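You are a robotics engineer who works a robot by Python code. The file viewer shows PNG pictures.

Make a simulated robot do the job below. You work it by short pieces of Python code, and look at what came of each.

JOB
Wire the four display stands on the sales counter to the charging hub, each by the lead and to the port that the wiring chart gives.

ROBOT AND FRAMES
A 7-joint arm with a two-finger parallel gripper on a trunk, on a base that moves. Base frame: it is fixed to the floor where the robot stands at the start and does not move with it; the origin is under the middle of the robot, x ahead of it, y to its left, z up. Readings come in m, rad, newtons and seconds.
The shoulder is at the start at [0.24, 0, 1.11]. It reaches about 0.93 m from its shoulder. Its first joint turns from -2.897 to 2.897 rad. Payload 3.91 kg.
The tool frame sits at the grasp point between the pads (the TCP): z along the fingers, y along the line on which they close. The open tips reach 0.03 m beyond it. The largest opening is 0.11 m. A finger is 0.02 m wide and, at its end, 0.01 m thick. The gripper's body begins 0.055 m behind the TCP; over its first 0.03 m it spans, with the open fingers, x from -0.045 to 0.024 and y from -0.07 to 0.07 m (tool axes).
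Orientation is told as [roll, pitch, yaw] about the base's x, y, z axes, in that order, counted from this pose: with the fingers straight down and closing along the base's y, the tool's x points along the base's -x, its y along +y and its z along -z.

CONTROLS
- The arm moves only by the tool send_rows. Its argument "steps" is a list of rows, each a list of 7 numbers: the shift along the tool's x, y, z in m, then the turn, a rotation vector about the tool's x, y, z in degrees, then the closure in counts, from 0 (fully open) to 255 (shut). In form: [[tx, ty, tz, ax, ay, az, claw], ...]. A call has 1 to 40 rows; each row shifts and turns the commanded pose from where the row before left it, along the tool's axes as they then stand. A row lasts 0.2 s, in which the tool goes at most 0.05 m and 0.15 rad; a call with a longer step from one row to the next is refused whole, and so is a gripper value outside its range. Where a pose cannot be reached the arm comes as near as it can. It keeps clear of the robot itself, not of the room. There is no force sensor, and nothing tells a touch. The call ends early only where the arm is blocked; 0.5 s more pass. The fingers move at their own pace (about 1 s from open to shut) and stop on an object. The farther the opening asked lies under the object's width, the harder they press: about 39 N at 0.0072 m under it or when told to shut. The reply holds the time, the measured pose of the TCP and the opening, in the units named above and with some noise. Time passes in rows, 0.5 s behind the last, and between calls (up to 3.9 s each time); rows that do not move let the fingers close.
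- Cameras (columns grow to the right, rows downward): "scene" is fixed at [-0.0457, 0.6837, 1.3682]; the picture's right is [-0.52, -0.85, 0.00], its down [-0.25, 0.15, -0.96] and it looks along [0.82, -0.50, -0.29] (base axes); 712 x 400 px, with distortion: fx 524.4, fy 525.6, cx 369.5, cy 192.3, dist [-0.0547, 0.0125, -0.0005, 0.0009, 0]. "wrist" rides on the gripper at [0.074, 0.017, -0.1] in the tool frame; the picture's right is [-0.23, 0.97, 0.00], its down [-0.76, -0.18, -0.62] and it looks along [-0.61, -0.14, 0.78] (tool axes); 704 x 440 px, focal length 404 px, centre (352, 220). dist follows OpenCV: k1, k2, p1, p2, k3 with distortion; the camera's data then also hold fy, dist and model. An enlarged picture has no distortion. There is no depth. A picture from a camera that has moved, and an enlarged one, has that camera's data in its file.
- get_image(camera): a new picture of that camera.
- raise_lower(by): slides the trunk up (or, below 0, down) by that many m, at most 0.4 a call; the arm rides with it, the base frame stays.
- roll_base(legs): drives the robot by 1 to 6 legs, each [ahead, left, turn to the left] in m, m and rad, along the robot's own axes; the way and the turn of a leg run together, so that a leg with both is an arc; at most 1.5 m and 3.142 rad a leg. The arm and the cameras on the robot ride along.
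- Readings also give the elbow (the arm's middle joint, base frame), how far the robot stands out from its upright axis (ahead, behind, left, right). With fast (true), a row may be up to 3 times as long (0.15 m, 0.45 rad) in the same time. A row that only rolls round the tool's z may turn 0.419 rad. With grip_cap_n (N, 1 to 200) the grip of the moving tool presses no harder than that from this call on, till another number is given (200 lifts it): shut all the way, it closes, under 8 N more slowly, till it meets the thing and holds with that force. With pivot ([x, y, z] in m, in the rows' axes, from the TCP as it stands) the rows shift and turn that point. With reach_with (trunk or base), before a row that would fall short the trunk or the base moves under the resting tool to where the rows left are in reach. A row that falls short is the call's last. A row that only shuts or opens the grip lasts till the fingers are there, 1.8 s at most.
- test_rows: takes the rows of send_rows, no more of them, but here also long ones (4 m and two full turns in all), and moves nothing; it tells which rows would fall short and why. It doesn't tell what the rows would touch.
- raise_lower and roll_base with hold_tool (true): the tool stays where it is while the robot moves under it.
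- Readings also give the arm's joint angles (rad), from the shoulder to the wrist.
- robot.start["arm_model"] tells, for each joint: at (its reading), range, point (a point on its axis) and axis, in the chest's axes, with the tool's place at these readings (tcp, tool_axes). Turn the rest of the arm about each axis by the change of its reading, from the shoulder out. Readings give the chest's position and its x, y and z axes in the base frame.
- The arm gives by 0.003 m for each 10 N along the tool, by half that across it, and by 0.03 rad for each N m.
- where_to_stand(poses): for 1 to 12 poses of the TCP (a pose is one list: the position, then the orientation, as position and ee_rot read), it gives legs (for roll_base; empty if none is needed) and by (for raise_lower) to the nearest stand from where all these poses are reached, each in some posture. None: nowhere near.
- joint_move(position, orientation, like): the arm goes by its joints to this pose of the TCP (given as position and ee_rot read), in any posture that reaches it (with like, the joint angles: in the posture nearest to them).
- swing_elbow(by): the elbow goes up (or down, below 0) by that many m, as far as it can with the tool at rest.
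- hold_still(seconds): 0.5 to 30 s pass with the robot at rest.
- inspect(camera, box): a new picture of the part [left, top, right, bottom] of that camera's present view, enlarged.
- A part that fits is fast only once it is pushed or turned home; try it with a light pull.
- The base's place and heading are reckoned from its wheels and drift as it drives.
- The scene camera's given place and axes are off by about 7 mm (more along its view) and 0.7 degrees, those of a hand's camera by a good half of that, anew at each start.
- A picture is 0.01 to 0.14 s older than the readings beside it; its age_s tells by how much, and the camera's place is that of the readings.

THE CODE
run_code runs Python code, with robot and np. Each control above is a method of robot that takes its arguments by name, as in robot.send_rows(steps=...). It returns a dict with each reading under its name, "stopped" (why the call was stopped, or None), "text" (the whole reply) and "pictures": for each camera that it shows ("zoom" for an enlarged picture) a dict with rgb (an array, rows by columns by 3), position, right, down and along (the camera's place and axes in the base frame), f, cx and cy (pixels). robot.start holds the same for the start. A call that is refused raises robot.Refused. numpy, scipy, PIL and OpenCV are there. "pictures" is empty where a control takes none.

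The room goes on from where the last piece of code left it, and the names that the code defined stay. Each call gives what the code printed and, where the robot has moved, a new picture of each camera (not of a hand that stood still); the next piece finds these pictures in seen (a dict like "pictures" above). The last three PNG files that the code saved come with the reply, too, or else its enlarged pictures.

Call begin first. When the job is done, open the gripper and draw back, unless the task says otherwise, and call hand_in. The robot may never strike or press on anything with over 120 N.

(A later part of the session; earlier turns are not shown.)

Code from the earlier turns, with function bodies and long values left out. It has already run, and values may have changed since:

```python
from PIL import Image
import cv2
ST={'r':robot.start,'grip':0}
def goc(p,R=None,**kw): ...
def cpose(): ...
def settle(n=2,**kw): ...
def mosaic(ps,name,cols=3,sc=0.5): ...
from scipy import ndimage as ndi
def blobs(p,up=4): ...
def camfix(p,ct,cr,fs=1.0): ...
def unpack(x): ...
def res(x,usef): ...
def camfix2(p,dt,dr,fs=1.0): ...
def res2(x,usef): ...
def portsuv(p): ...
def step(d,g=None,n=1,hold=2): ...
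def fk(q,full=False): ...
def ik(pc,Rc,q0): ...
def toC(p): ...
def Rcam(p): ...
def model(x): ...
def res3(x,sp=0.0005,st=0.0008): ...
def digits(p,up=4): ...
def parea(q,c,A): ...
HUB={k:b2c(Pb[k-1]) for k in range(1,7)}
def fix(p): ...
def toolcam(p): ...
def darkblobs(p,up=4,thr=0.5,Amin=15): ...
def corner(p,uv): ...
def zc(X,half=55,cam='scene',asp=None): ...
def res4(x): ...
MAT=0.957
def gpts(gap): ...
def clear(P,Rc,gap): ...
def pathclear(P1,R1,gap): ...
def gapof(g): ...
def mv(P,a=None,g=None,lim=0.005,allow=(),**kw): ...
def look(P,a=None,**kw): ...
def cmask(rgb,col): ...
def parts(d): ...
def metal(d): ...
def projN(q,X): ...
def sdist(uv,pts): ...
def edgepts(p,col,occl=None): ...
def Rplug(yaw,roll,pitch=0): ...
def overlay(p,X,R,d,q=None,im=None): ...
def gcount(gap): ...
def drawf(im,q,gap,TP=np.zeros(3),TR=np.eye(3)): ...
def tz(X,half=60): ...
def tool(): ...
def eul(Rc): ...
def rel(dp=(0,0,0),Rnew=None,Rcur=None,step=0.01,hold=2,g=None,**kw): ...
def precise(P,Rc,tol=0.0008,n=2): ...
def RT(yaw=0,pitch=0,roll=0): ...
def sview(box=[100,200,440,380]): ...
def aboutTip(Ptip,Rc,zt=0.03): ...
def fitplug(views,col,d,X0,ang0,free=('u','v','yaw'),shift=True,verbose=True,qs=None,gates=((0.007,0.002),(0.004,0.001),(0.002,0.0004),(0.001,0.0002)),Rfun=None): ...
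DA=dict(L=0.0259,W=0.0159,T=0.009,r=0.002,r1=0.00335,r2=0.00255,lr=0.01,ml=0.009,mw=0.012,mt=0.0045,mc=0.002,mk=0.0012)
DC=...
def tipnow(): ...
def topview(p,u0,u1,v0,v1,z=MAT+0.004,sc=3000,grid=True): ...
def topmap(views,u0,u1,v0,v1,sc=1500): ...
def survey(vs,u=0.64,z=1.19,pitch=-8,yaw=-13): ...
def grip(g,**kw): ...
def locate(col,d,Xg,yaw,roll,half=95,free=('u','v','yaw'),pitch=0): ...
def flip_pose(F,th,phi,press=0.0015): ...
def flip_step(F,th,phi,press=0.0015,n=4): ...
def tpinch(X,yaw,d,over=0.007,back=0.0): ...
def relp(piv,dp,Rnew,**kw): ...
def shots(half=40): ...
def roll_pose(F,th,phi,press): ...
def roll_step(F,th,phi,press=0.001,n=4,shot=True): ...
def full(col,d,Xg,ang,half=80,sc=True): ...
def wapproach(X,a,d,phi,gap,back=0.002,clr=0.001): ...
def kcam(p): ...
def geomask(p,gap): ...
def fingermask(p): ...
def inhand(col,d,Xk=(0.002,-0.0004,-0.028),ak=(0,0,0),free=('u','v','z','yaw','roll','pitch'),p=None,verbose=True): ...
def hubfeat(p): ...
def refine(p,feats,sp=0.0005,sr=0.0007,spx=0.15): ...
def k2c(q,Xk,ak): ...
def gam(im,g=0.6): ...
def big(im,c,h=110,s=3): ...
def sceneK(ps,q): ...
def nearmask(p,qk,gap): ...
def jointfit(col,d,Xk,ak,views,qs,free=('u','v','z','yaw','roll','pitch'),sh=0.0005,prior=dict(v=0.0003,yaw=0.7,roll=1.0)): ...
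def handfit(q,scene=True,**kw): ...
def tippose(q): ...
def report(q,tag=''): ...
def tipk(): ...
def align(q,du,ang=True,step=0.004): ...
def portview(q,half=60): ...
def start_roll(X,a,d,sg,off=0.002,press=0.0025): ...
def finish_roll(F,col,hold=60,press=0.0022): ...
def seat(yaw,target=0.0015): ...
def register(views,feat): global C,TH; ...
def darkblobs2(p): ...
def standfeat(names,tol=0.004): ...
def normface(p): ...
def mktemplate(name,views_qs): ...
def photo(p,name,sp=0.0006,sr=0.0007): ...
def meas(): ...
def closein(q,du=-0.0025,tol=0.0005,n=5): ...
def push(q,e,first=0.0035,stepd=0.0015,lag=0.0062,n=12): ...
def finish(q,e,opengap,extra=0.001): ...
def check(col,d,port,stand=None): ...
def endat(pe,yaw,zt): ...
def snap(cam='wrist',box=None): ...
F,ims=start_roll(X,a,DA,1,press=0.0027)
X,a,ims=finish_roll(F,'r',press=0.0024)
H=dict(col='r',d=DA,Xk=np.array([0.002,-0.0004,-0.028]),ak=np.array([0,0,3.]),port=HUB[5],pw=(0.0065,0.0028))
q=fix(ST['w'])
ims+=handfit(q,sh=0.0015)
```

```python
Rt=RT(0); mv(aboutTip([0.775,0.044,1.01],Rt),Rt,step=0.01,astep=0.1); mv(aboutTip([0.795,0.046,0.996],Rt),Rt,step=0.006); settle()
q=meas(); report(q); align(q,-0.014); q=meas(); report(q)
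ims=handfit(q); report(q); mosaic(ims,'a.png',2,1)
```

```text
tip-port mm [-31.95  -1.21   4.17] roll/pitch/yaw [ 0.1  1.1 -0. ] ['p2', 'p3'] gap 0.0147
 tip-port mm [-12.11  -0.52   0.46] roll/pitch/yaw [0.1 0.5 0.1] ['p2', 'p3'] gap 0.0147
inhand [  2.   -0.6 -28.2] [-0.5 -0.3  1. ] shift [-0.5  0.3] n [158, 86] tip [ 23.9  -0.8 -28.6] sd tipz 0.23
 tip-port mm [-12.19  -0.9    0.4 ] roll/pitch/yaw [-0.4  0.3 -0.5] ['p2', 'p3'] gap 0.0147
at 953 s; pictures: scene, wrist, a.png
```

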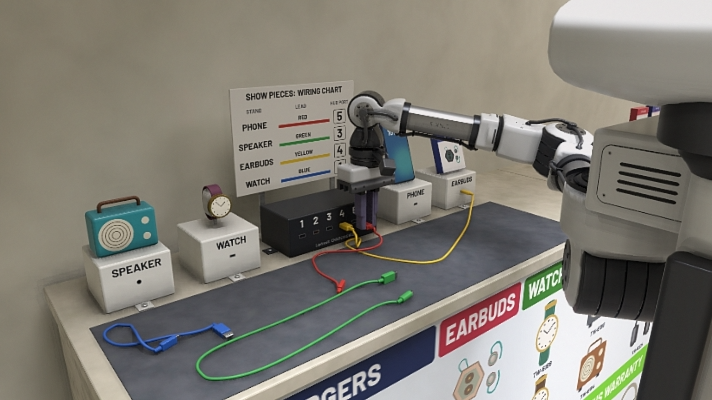

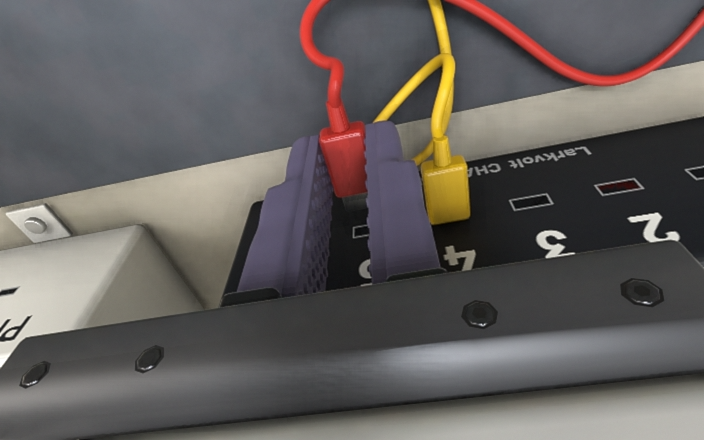

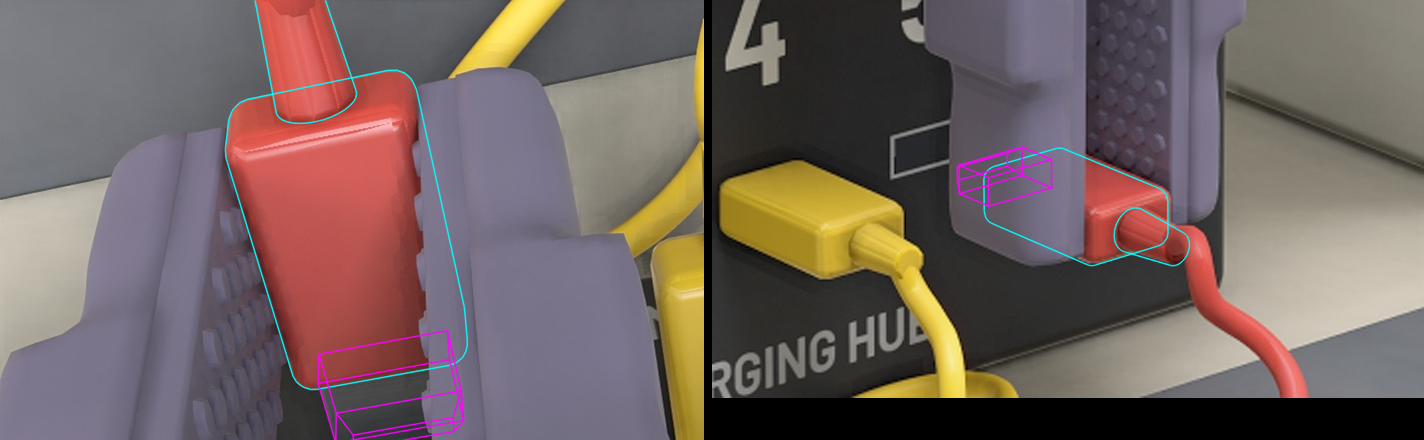

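```python
q,e=closein(q,tol=0.0006); im0=portview(q)
q,e=push(q,e)
mosaic([im0,portview(q)],'a.png',2,1)
```

```text
tip-port mm [-7.95 -0.11  0.41] roll/pitch/yaw [-0.   0.  -0.1] ['p2', 'p3'] gap 0.0147
 tip-port mm [-1.94 -0.19 -1.07] roll/pitch/yaw [ 0.  -0.  -0.1] ['p2', 'p3', 'd2'] gap 0.0147
 tip-port mm [-1.89 -0.11 -1.17] roll/pitch/yaw [ 0.   0.  -0.1] ['p2', 'p3'] gap 0.0147
 tip-port mm [-3.42 -0.13 -0.11] roll/pitch/yaw [-0. -0. -0.] ['p2', 'p3'] gap 0.0147
cmd 0.1 tip-port mm [ 0.34 -0.19 -0.01] roll/pitch/yaw [ 0.   0.2 -0.1] ['p2', 'p3'] gap 0.0147
cmd 1.6 tip-port mm [ 1.71  0.03 -0.03] roll/pitch/yaw [-0.   0.4 -0.1] ['p2', 'p3'] gap 0.0147
cmd 3.1 tip-port mm [ 3.    0.05 -0.27] roll/pitch/yaw [ 0.   0.5 -0.1] ['p2', 'p3'] gap 0.0147
cmd 4.6 tip-port mm [ 3.06  0.06 -0.28] roll/pitch/yaw [-0.1  0.5 -0.1] ['p2', 'p3'] gap 0.0147
cmd 6.1 tip-port mm [ 4.05  0.08 -0.08] roll/pitch/yaw [-0.1  0.5 -0. ] ['p2', 'p3'] gap 0.0147
cmd 7.6 tip-port mm [ 4.51  0.12 -0.07] roll/pitch/yaw [-0.1  0.6 -0.1] ['p2', 'p3'] gap 0.0147
cmd 9.1 tip-port mm [ 6.97 -0.02  0.01] roll/pitch/yaw [0.  0.7 0. ] ['p2', 'p3'] gap 0.0147
cmd 10.6 tip-port mm [ 8.09 -0.05 -0.14] roll/pitch/yaw [ 0.   0.6 -0. ] ['p2', 'p3'] gap 0.0147
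cmd 12.1 tip-port mm [ 9.44 -0.07 -0.16] roll/pitch/yaw [-0.   0.7 -0.1] ['p2', 'p3'] gap 0.0147
cmd 13.6 tip-port mm [ 9.38 -0.11  0.01] roll/pitch/yaw [-0.1  1.  -0.1] ['p2', 'p3'] gap 0.0147
cmd 15.1 tip-port mm [ 9.38 -0.12  0.01] roll/pitch/yaw [-0.1  1.  -0.1] ['p2', 'p3'] gap 0.0147
at 967 s; pictures: scene, wrist, a.png
```

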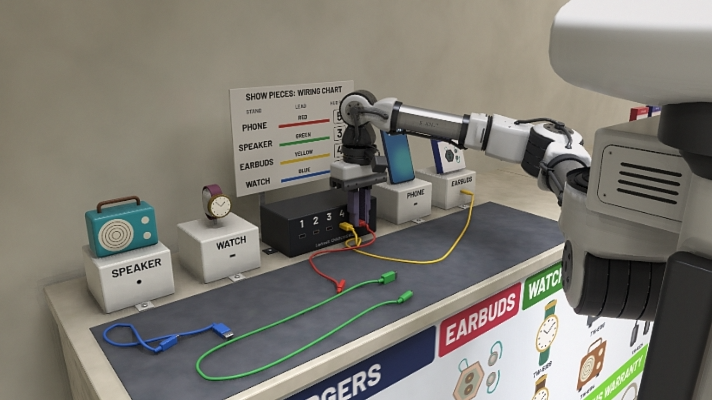

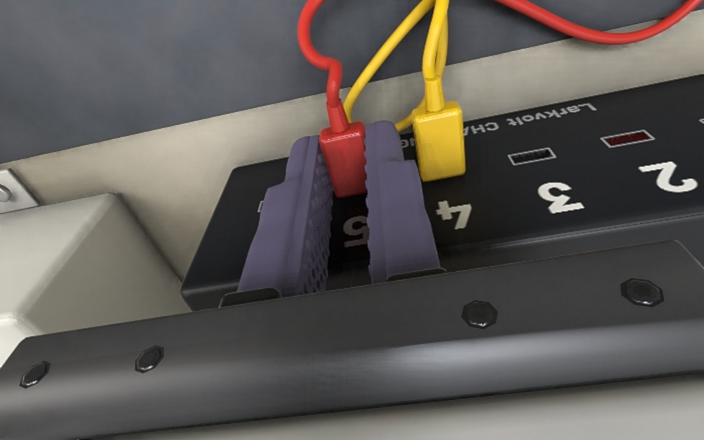

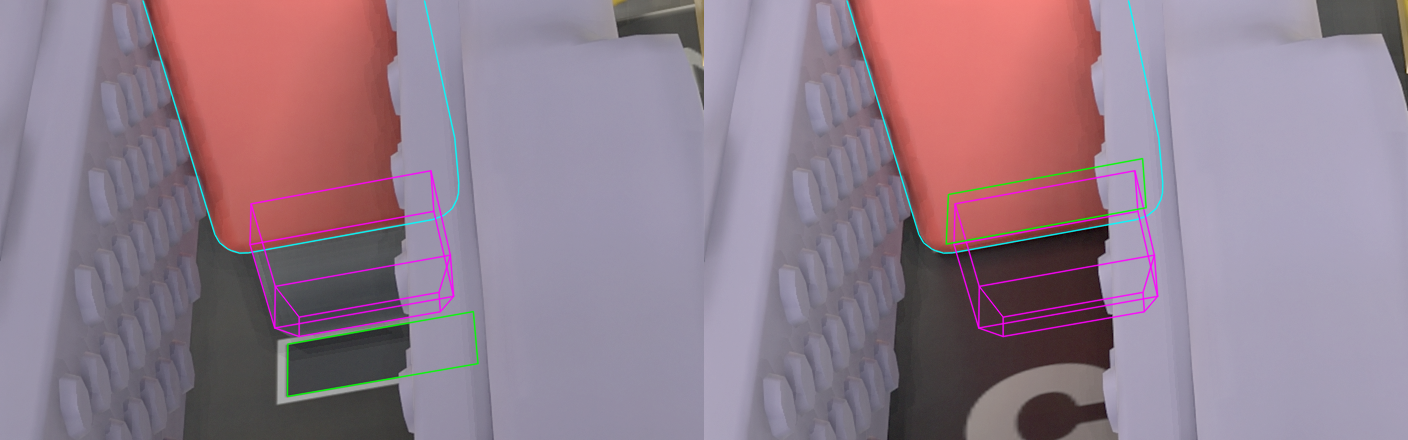

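```python
H['cmd']+=0.0007
mosaic(finish(q,e,0.0205,extra=0),'a.png',2,1)
```

```text
eased tip-port mm [ 9.36 -0.16  0.16] roll/pitch/yaw [-0.1  0.2 -0.1] ['p2', 'p3'] gap 0.0147
pull tip-port mm [ 9.45 -0.08 -0.2 ] roll/pitch/yaw [ 0.1 -0.1 -0.2] ['p2', 'p3'] gap 0.0147
gap [0.0211, 0.0211]
gap [0.0701, 0.0701]
r X [0.8375 0.046  0.9942] yaw/roll/pitch [0. 0. 0.] {} rms mm 0.075 [376] []
body front to face mm -0.15 ['p1', 'p2', 'p6', 'd1', 'd2', 'd6']
at 977 s; pictures: scene, wrist, a.png
```

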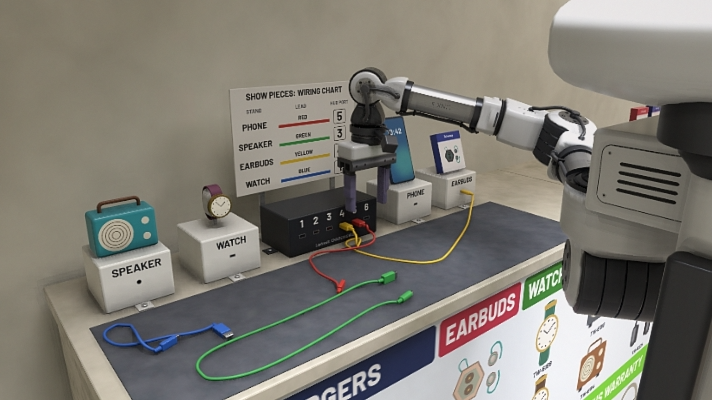

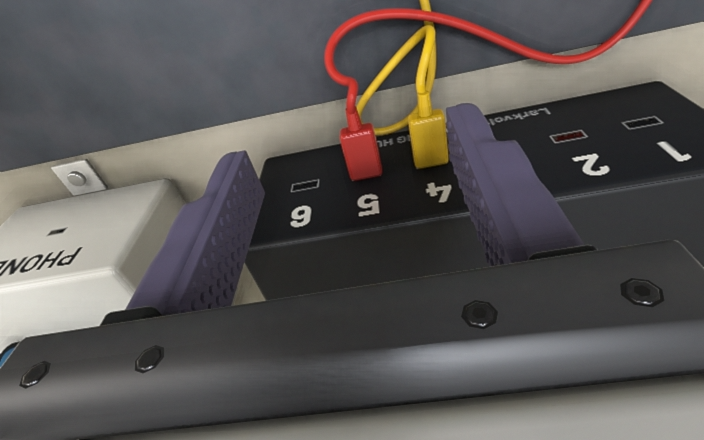

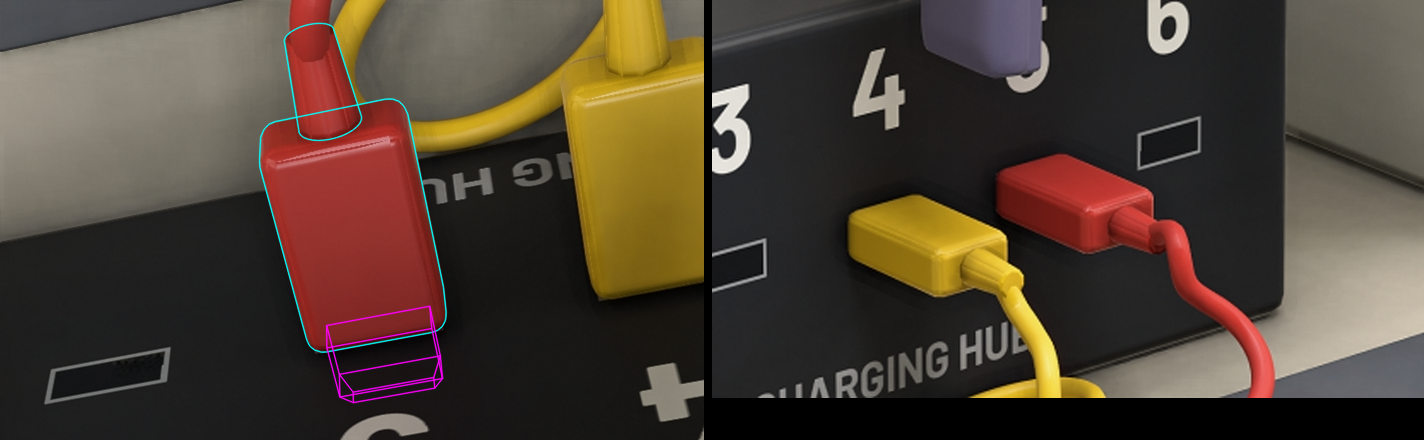

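```python
mv([0.74,0.12,1.09],(-20,0,0),g=gcount(0.08))
look([0.70,0.19,1.06],(-30,-5,0)); pz=snap('wrist',[150,0,550,290])
mosaic([topview(pz,0.62,0.82,0.08,0.30,sc=2500),sview([290,240,410,310])],'a.png',2,1)
```

```text
at 980 s; pictures: scene, wrist, a.png
```

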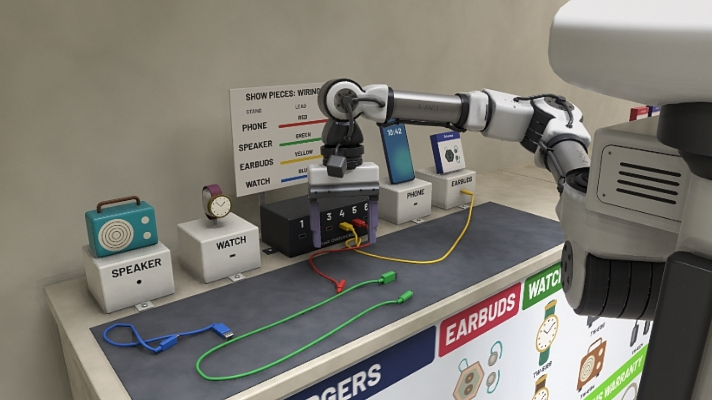

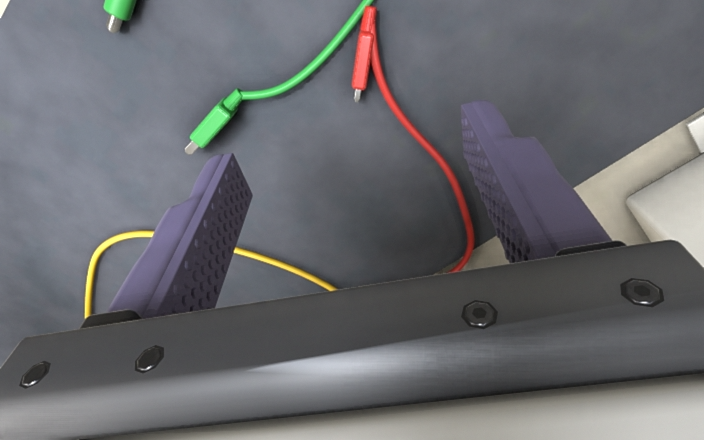

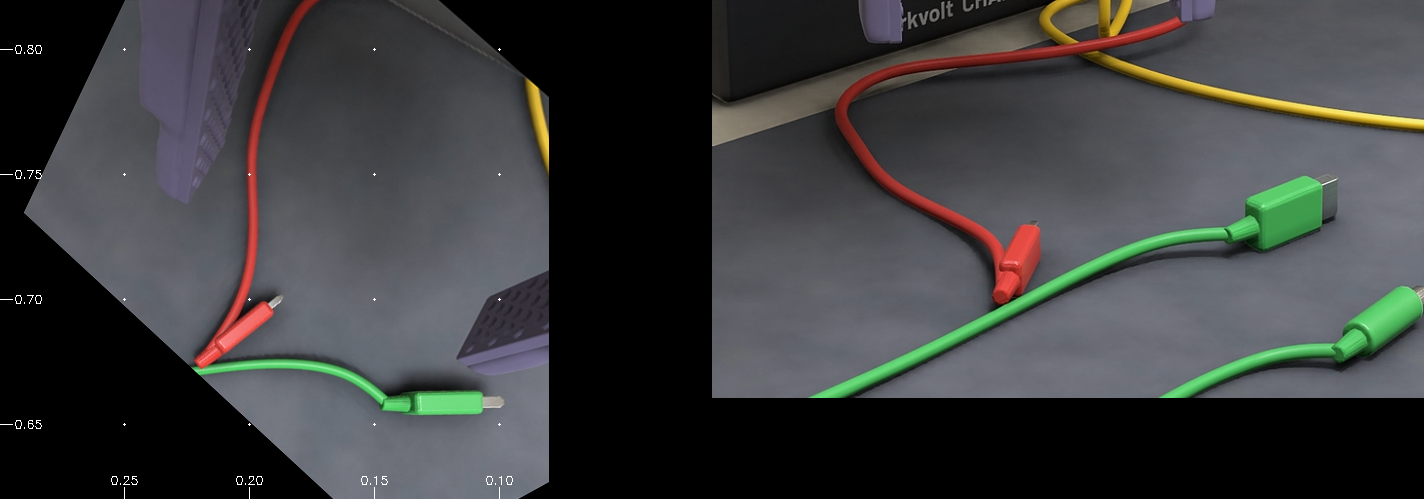

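```python
grip(gcount(0.026)); look([0.688,0.203,1.02],(-50,0,0))
X,a,im=locate('r',DC,[0.688,0.203,MAT+0.006],-50,90)
Image.fromarray(im).save('a.png')
```

```text
gap [0.0253, 0.0253]
r X [0.6876 0.2048 0.963 ] yaw/roll/pitch [-51.4  90.    0. ] {} rms mm 0.182 [281] []
at 984 s; pictures: scene, wrist, a.png
```

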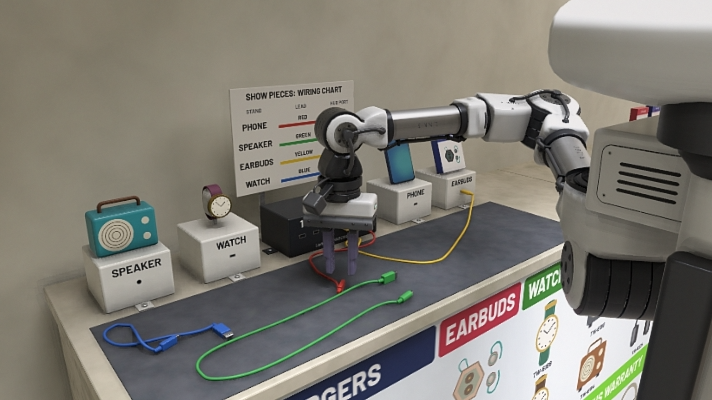

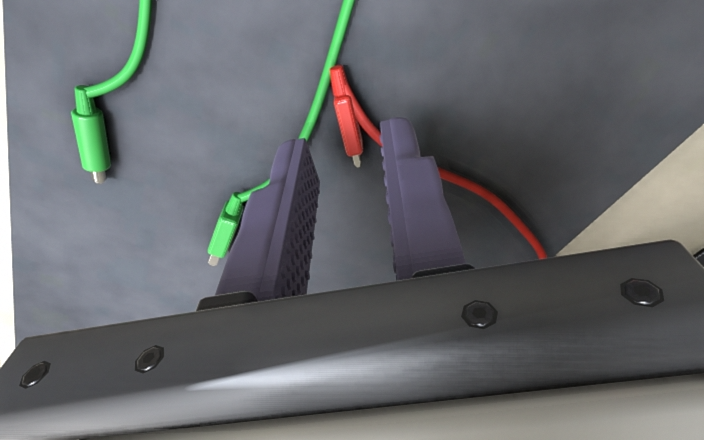

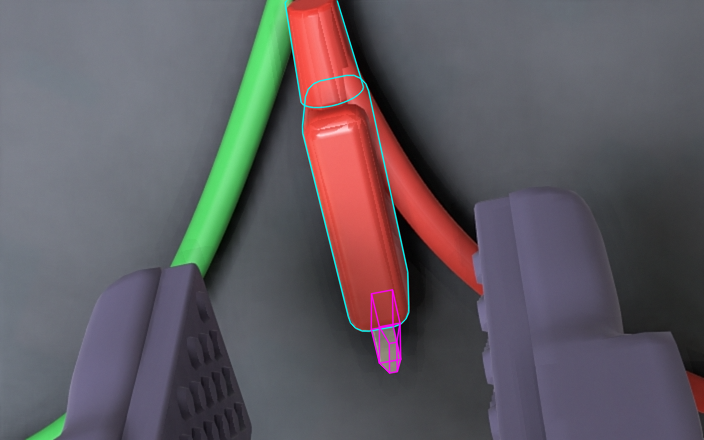

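```python
tpinch(X,a[0],DC,over=0.005,back=-0.002)
rel([0,0,0.008],step=0.004); ims=[tz([0.02,0.005,0.035],130)]
for pe,yw in(((0.695,0.205),-95),((0.715,0.185),-140)):
    P,Rt=endat(pe,yw,MAT+0.013); mv(P,Rt,step=0.006,astep=0.08); settle(); ims.append(tz([0.02,0.005,0.035],130))
mosaic(ims,'a.png',3,0.65)
```

```text
tool [0.6895 0.2035 1.0077] [  0.     0.23 -51.31] err mm [-0.6 -0.2  1.2]
tool [0.6885 0.2039 0.9939] [ -0.03   0.25 -51.24] err mm [ 0.4 -0.6  0. ]
gap [0.006, 0.006]
at 997 s; pictures: scene, wrist, a.png
```

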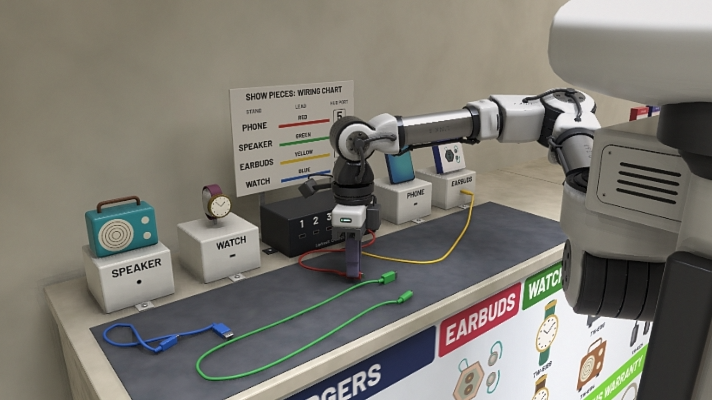

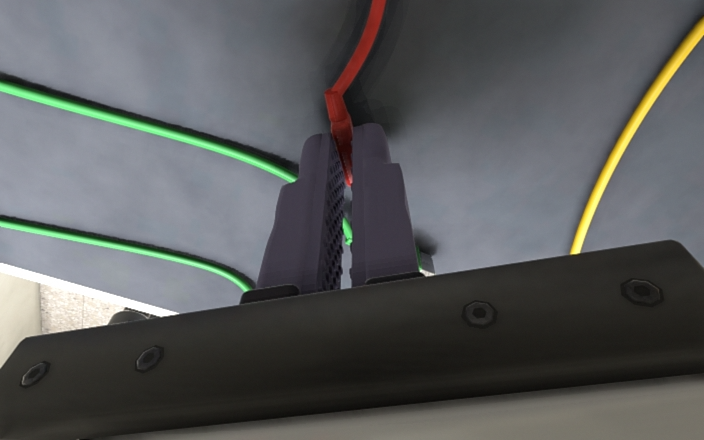

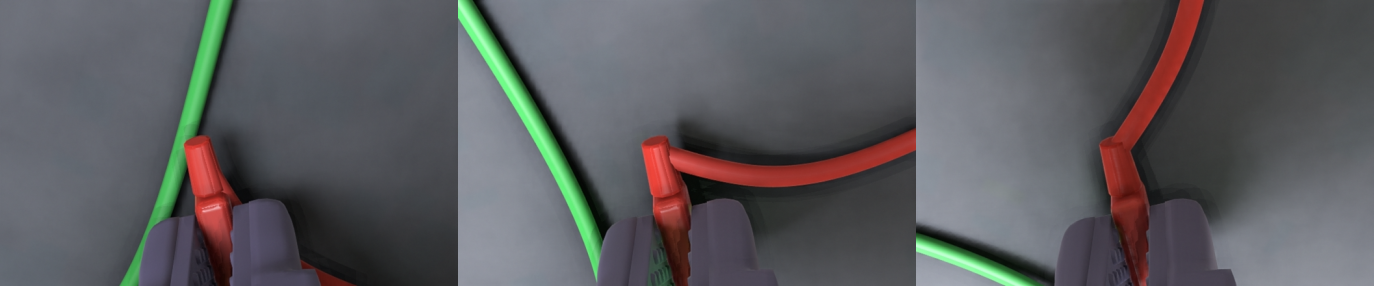

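```python
P,Rt=endat((0.712,0.19),-112,MAT+0.012); mv(P,Rt,step=0.006,astep=0.08); settle(); i0=tz([0.02,0.005,0.035],130)
t=tipnow(); rel([0,0,MAT+0.007-t[2]],step=0.002); Xg=np.r_[t[:2],MAT+0.006]; grip(gcount(0.028)); rel([0,0,0.026],step=0.007); tool()
X,a,im=locate('r',DC,Xg,-112,90)
mosaic([i0,im],'a.png',2,0.8)
```

```text
gap [0.0282, 0.0282]
r X [0.6959 0.1687 0.963 ] yaw/roll/pitch [-101.3   90.     0. ] {} rms mm 0.174 [299] []
at 1003 s; pictures: scene, wrist, a.png
```

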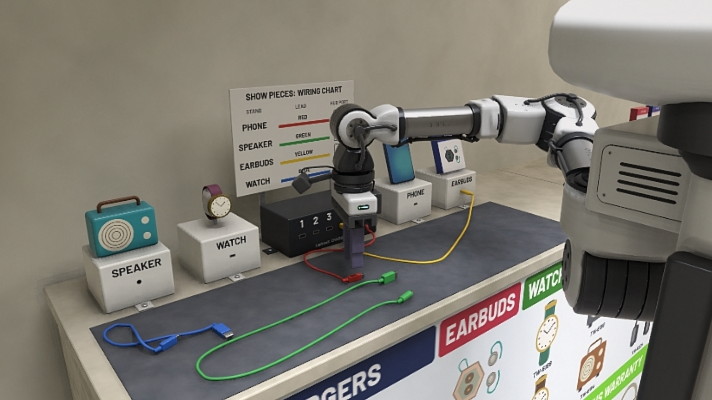

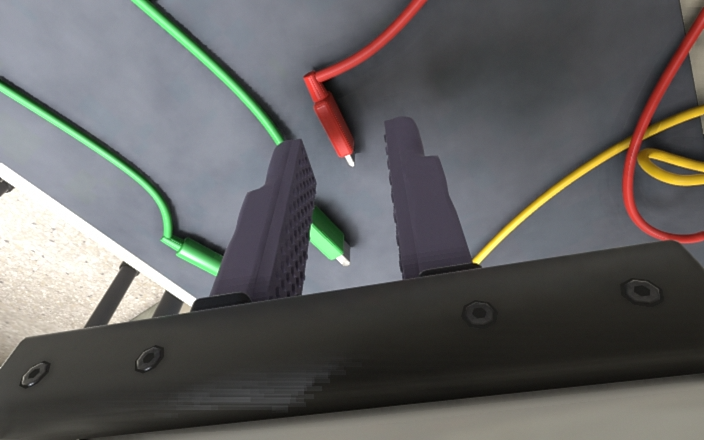

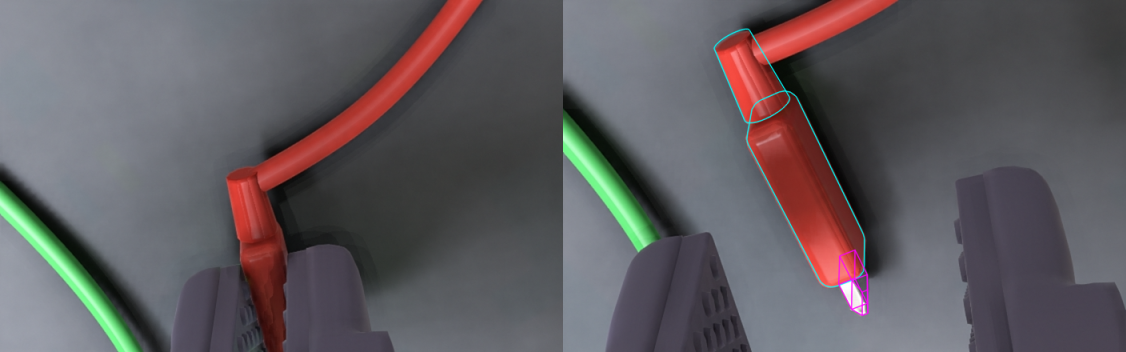

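```python
F,ims0=start_roll(X,a,DC,-1,press=0.0026)
mosaic(ims0,'a.png',3,0.6)
```

```text
gap [0.0001, 0.0001]
tool [0.7017 0.1691 1.0075] [ -12.9     0.1  -101.25] err mm [-0.  -0.5 -0.3]
th 0 tool err mm [-0.4 -0.   2.5] None
th 20 tool err mm [-3.   0.4  2.7] None
th 35 tool err mm [-2.4  0.3  1.2] None
at 1012 s; pictures: scene, wrist, a.png
```

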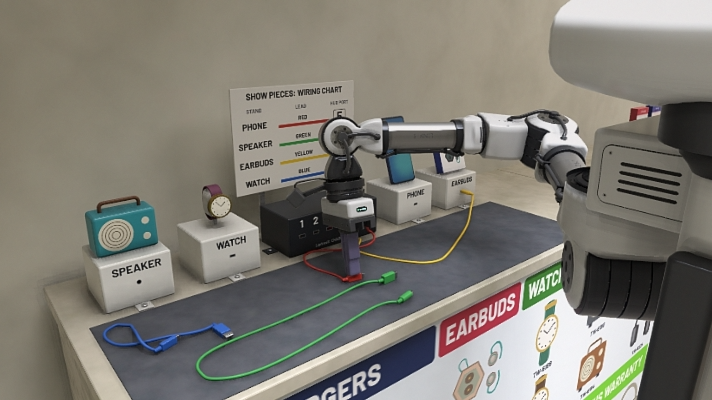

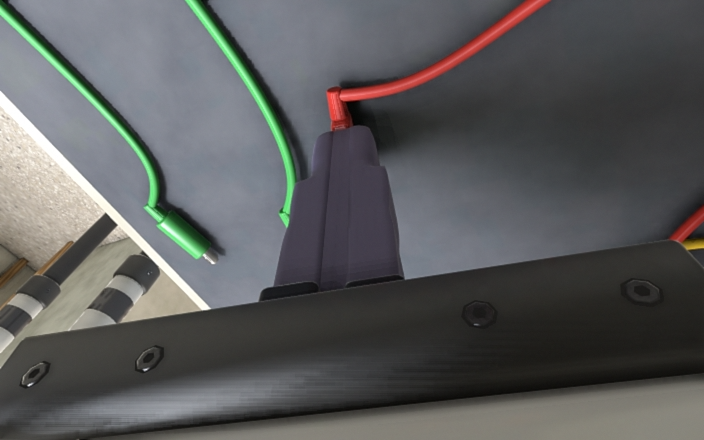

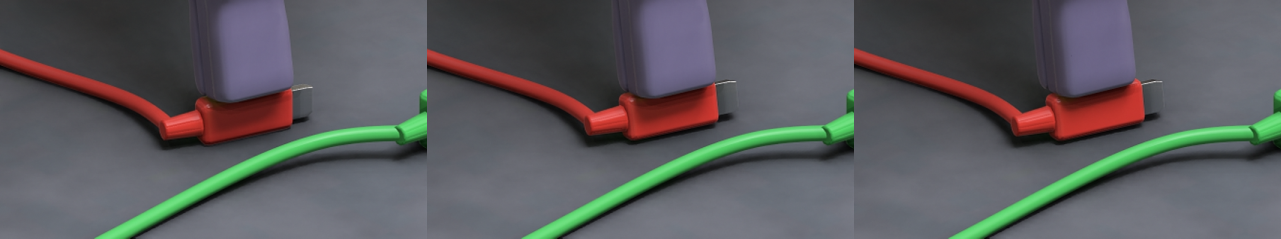

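```python
def sfit(col,d,Xg,ang):
    p=zc(np.array(Xg),28); X,a,_=fitplug([p],col,d,np.array(Xg,float),ang,free=('u','v','roll')); return overlay(p,X,Rplug(*a),d)
i1=sfit('r',DC,X+[0.002,0,0.0003],[a[0],70,0]); i2=tz([0.015,0,0.033],55)
mosaic([i1,i2],'a.png',2,0.9)
```

```text
r X [0.6978 0.1689 0.9633] yaw/roll/pitch [-101.3   75.6    0. ] {} rms mm 0.162 [188] []
at 1012 s; pictures: a.png
```

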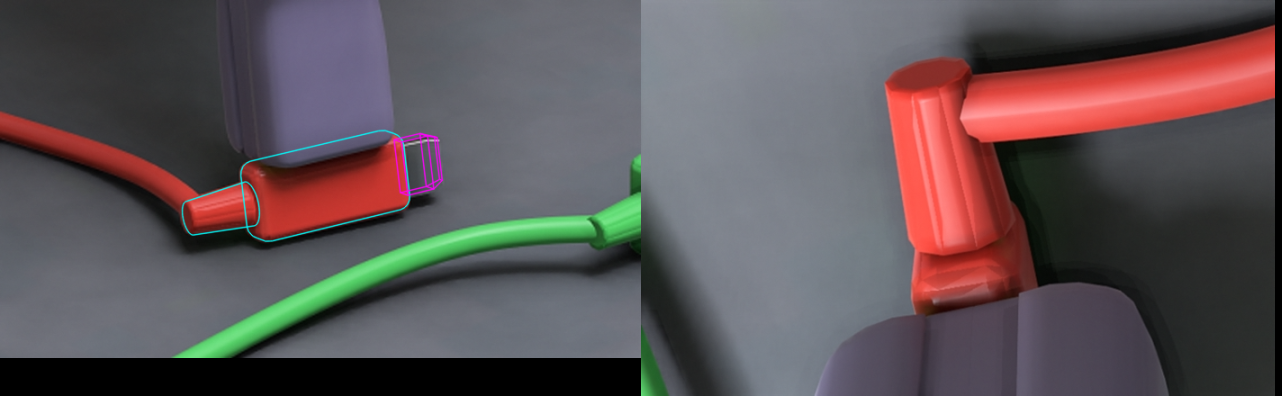

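```python
ims=[]
for th,phi in((40,21),(52,19)):
    roll_step(F,th,phi,0.0026,shot=False); ims+=[sfit('r',DC,X+[0.004,0,0.0005],[a[0],60,0]),tz([0.015,0,0.033],55)]
mosaic(ims,'a.png',2,0.7)
```

```text
th 40 tool err mm [-1.3  0.   1.1] None
r X [0.699  0.1684 0.9635] yaw/roll/pitch [-101.3   72.2    0. ] {} rms mm 0.176 [194] []
th 52 tool err mm [-1.3  0.5  2.9] None
r X [0.7004 0.1679 0.9635] yaw/roll/pitch [-101.3   62.3    0. ] {} rms mm 0.2 [205] []
at 1014 s; pictures: scene, wrist, a.png
```

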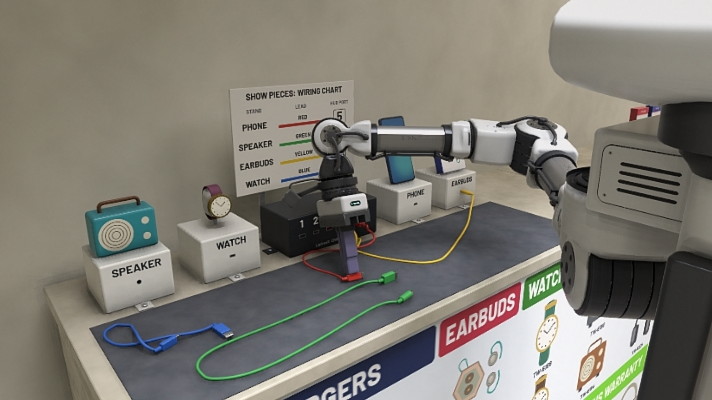

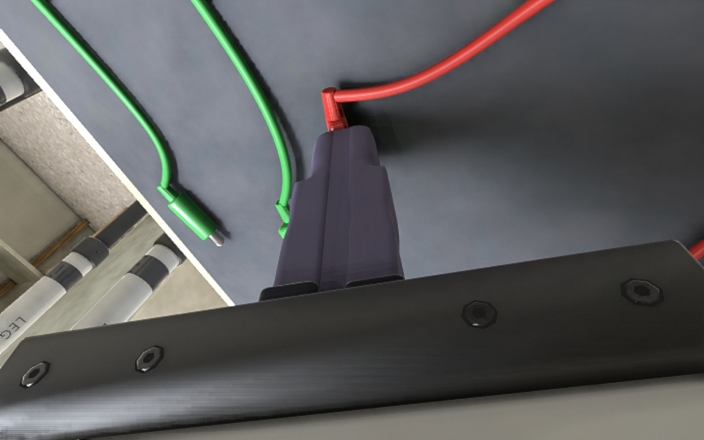

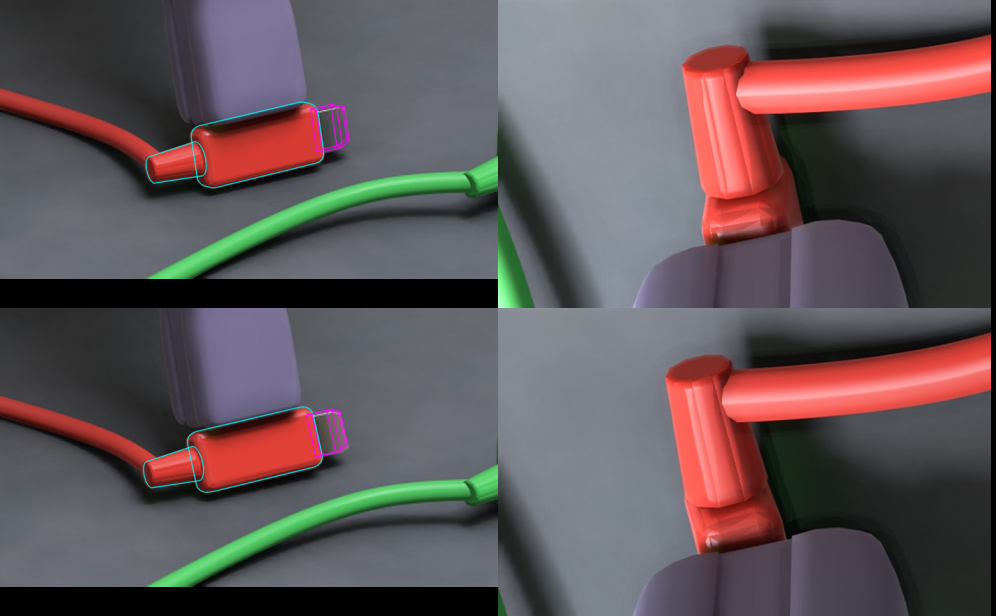

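```python
sdir=-F['sg']*RT(F['yaw'])[:,1]
F['X']=F['X']+sdir*0.0057; F['st']=(28,19,0.0036); ims=[]
for th,phi,off in((45,13,0.002),(60,7,0.0015)):
    roll_step(F,th,phi,0.0025,shot=False); ims+=[tz([0.015,0,0.033],55)]
print(sfit('r',DC,X+[0.007,0,0],[a[0],30,0]).shape)
rel(sdir*0.0012+[0,0,-0.005],RT(F['yaw']),step=0.001); t=tipnow(); print(t[2]-MAT); ims+=[tz([0.015,0,0.033],55),zc(X,28)]
mosaic(ims,'a.png',2,0.7)
```

```text
th 45 tool err mm [-0.8  0.7  0.7] None
th 60 tool err mm [-2.2  1.7 -0.5] None
r X [0.7022 0.1623 0.963 ] yaw/roll/pitch [-101.3  -25.1    0. ] {} rms mm 0.464 [50] []
(398, 712, 3)
0.003308807872957953
at 1018 s; pictures: scene, wrist, a.png
```

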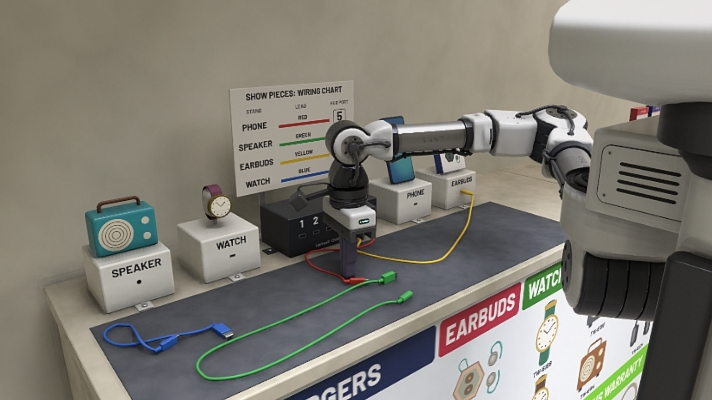

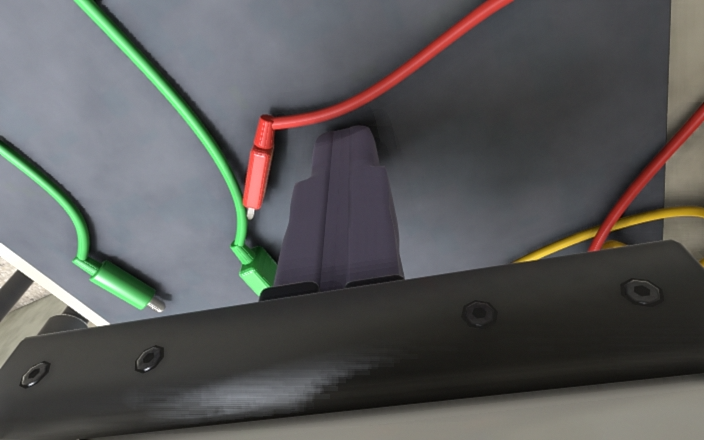

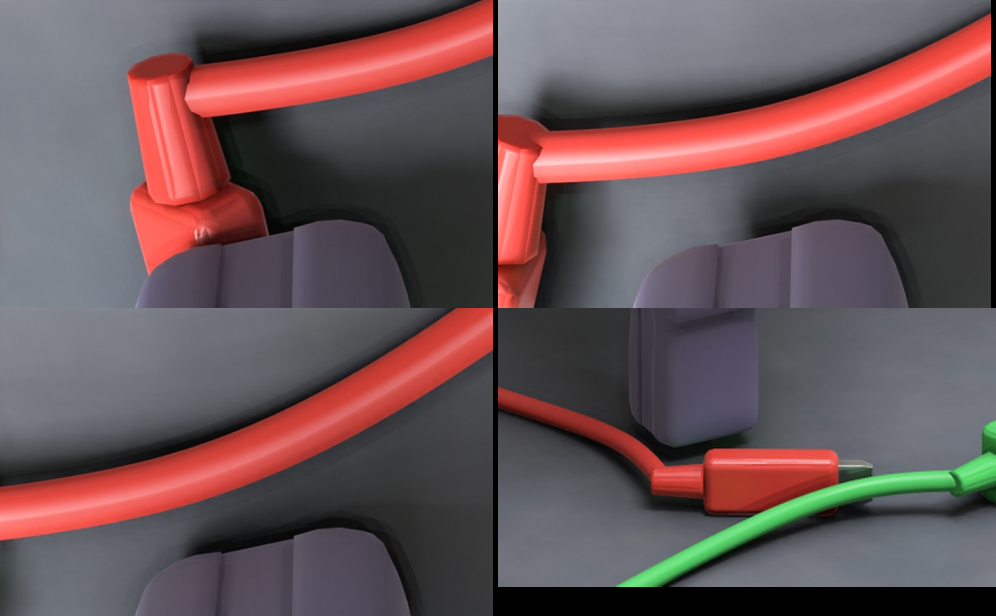

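```python
rel([0,0,0.03],step=0.007); grip(gcount(0.019)); look([0.688,0.166,1.018],(-122,0,0))
X,a,im=locate('r',DC,[0.688,0.166,MAT+0.006],-122,90)
Image.fromarray(im).save('a.png')
```

```text
gap [0.019, 0.019]
r X [0.6894 0.1692 0.963 ] yaw/roll/pitch [-130.1   90.     0. ] {} rms mm 0.428 [144] []
at 1023 s; pictures: scene, wrist, a.png
```

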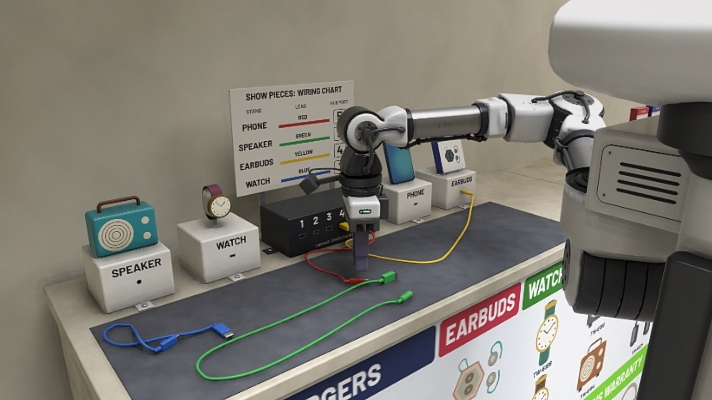

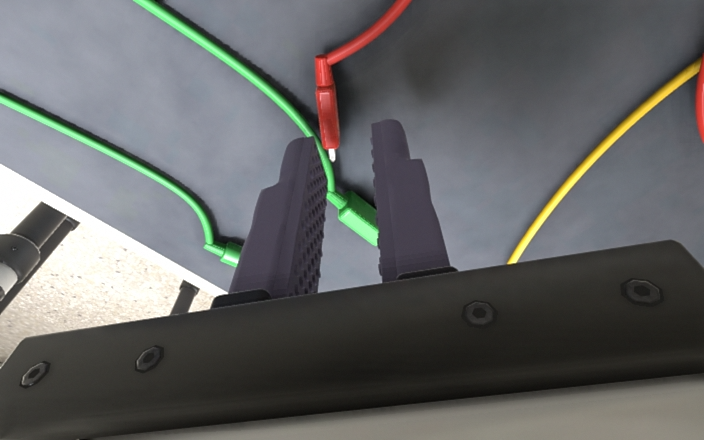

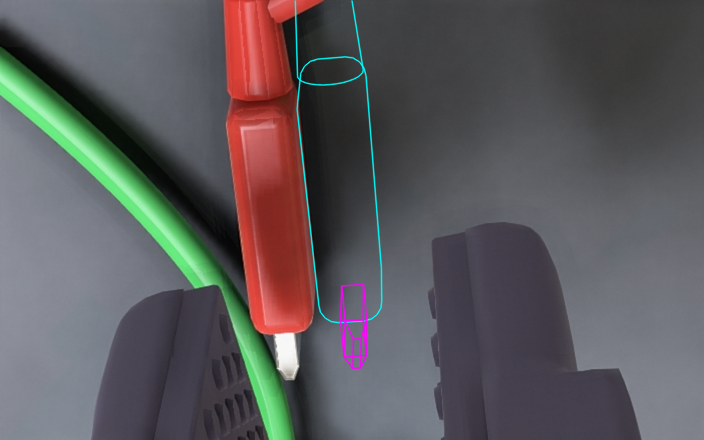

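```python
def coarse(p,col,d,Xg,ang,rng_=0.013):
    q=fix(p); m=cv2.GaussianBlur(cmask(p['rgb'],col).astype(np.float32),(0,0),4); L,W,T=d['L'],d['W'],d['T']
    G=np.array([[x*L,y*W,z*T] for x in np.linspace(-.45,.45,7) for y in(-.4,0,.4) for z in(-.4,.4)]+[[-L/2-.005,0,0]]*3); Gn=np.array([[L/2+.008,0,0]]*4); best=None
    for dy in np.arange(-24,25,4):
        R=Rplug(ang[0]+dy,ang[1],ang[2])
        for du in np.arange(-rng_,rng_,0.0015):
            for dv in np.arange(-rng_,rng_,0.0015):
                X=np.array(Xg)+[du,dv,0]; uv=projN(q,np.vstack([G,Gn])@R.T+X); v=ndi.map_coordinates(m,[uv[:,1],uv[:,0]],order=1,cval=0.5); s=v[:-4].sum()-v[-4:].sum()-20*np.hypot(du,dv)
                if best is None or s>best[0]: best=(s,X,ang[0]+dy)
    return best[1],best[2]
def locate(col,d,Xg,yaw,roll,half=100,free=('u','v','yaw'),pitch=0):
    p=zc(Xg,half,'wrist'); Xg,yaw=coarse(p,col,d,Xg,[yaw,roll,pitch]); X,a,_=fitplug([p],col,d,np.array(Xg,float),[yaw,roll,pitch],free=free,gates=((0.003,0.001),(0.002,0.0004),(0.001,0.0002))); return X,a,overlay(p,X,Rplug(*a),d)
X,a,im=locate('r',DC,[0.684,0.172,MAT+0.006],-128,90)
Image.fromarray(im).save('a.png')
```

```text
r X [0.6831 0.1733 0.963 ] yaw/roll/pitch [-131.   90.    0.] {} rms mm 0.099 [323] []
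at 1023 s; pictures: a.png
```

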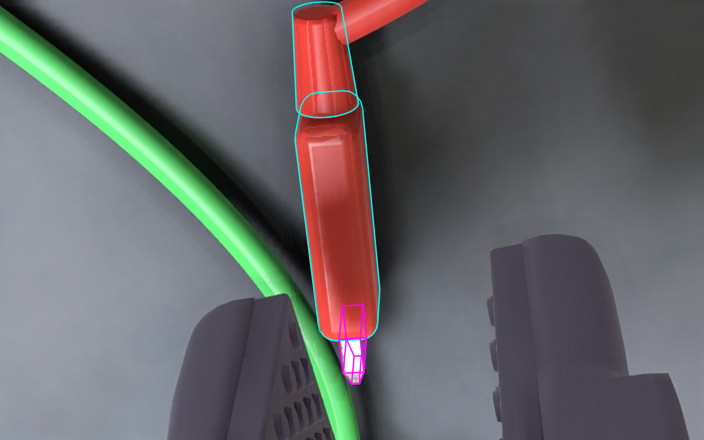

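```python
tpinch(X,a[0],DC,over=0.0045,back=0.005)
rel([0,0,0.006],step=0.003); i0=tz([0.02,0.005,0.035],130)
Rt=RT(-112); mv(aboutTip([0.715,0.172,MAT+0.013],Rt),Rt,step=0.006,astep=0.08); settle(); i1=tz([0.02,0.005,0.035],130)
t=tipnow(); rel([0,0,MAT+0.0075-t[2]],step=0.002); Xg=np.r_[t[:2],MAT+0.006]+Rt[:,0]*-0.005; grip(gcount(0.028)); rel([0,0,0.026],step=0.007); tool()
X,a,im=locate('r',DC,Xg,-110,90)
mosaic([i0,i1,im],'a.png',3,0.65)
```

```text
tool [0.6874 0.1774 1.0114] [  -0.02   -0.18 -130.94] err mm [-1.  -0.3 -2. ]
tool [0.6862 0.1771 0.9951] [  -0.02   -0.05 -130.92] err mm [ 0.2 -0.  -0.7]
gap [0.0062, 0.0062]
gap [0.0279, 0.0279]
r X [0.7044 0.1723 0.963 ] yaw/roll/pitch [-90.4  90.    0. ] {} rms mm 0.191 [254] []
at 1035 s; pictures: scene, wrist, a.png
```

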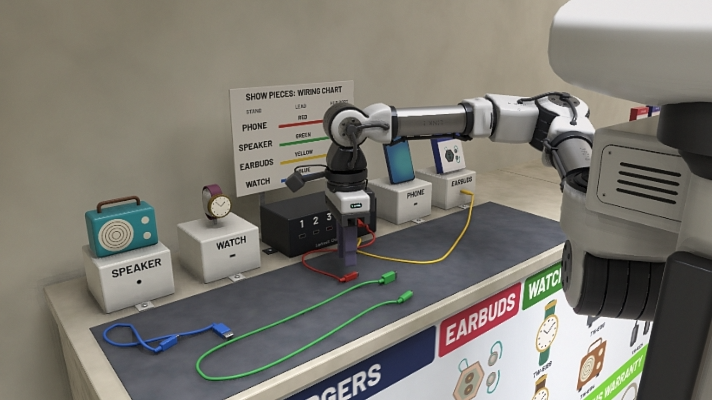

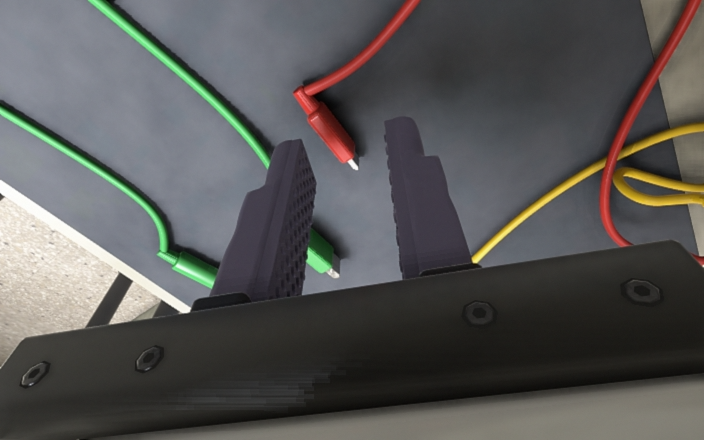

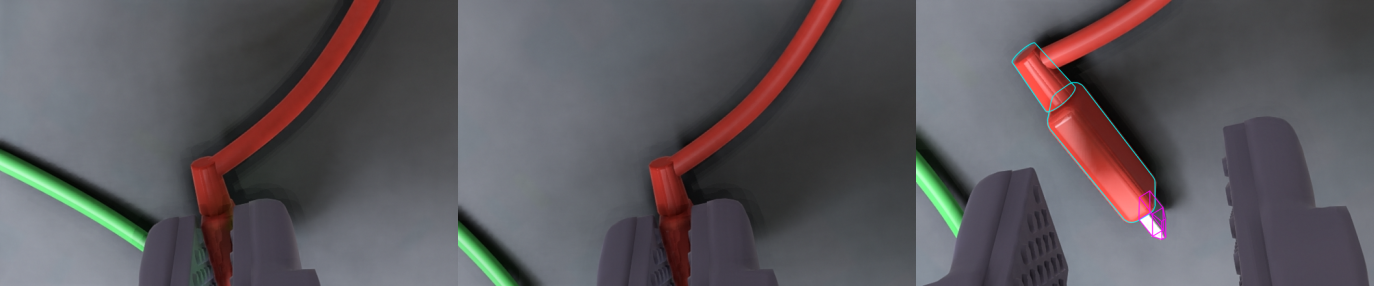

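```python
def start_roll(X,a,d,sg,off=-0.0005,press=0.0027,phi0=19):
    F=dict(d=d,sg=sg,yaw=a[0],X=X,off=off)
    for th,phi in((0,phi0),(30,phi0),(50,10),(90,0)):
        w=[(k,round(v,4)) for k,v in sorted(clear(*roll_pose(F,th,phi,0.001),0).items(),key=lambda a:a[1]) if k[0]!='finger' or k[1]!='mat'][:1]
        if w[0][1]<0.006: raise RuntimeError(w)
    grip(255)
    P,Rt=roll_pose(F,0,phi0,-0.016); mv(P,Rt); settle()
    P,Rt=roll_pose(F,0,phi0,-0.008); rel(P-tool()[0],Rt,step=0.004); precise(P,Rt,n=1); F['st']=(0,phi0,-0.008)
    roll_step(F,0,phi0,press+0.0004,n=4,shot=False); ims=[tz([0.015,0,0.033],55)]
    for th,phi in((22,phi0),(40,phi0-3)): roll_step(F,th,phi,press,shot=False); ims.append(tz([0.015,0,0.033],55))
    return F,ims
F,ims=start_roll(X,a,DC,-1)
mosaic(ims+[zc(X,28)],'a.png',2,0.7)
```

```text
gap [0.0003, 0.0003]
tool [0.7118 0.1727 1.0068] [-18.78   0.46 -90.76] err mm [-0.9  0.6  0.8]
th 0 tool err mm [ 1.5 -2.3  2. ] None
th 22 tool err mm [ 1.3 -1.9  1.9] None
th 40 tool err mm [ 0.9 -1.   1.7] None
at 1045 s; pictures: scene, wrist, a.png
```

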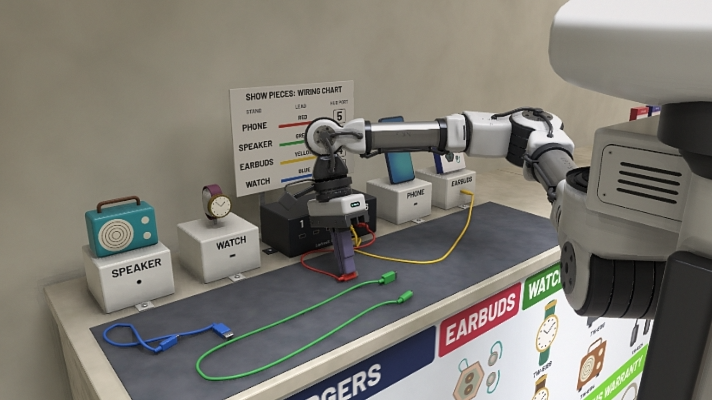

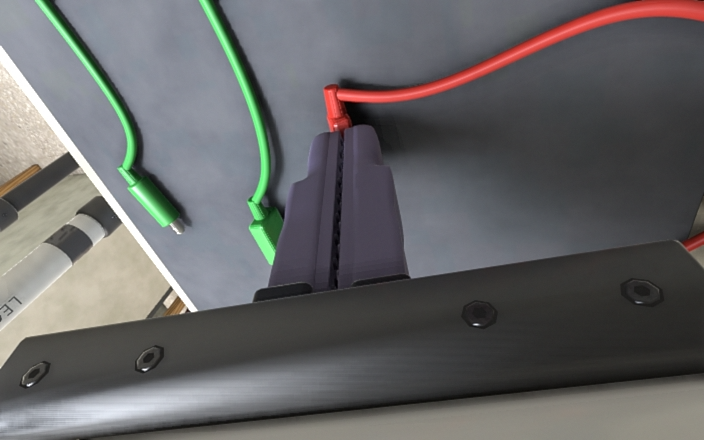

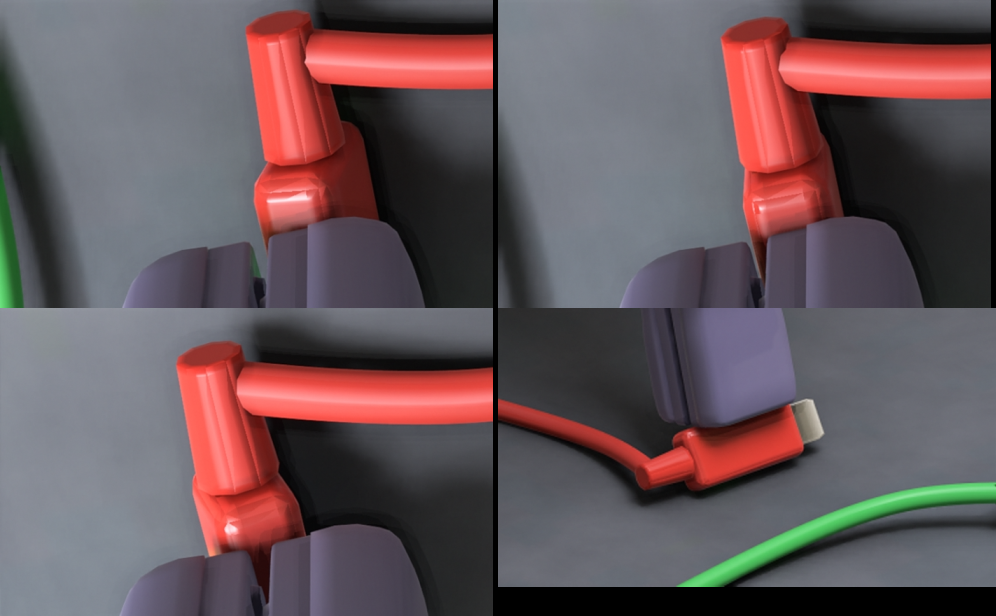

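```python
tool()
mosaic([zc(F['X']+[0,0.003,0],28), zc(F['X'],70,'wrist')],'a.png',2,1)
print(tipnow(), ST['r']['finger_gap'])
```

```text
[0.7106 0.1723 0.9697] 0.0002
at 1045 s; pictures: a.png
```

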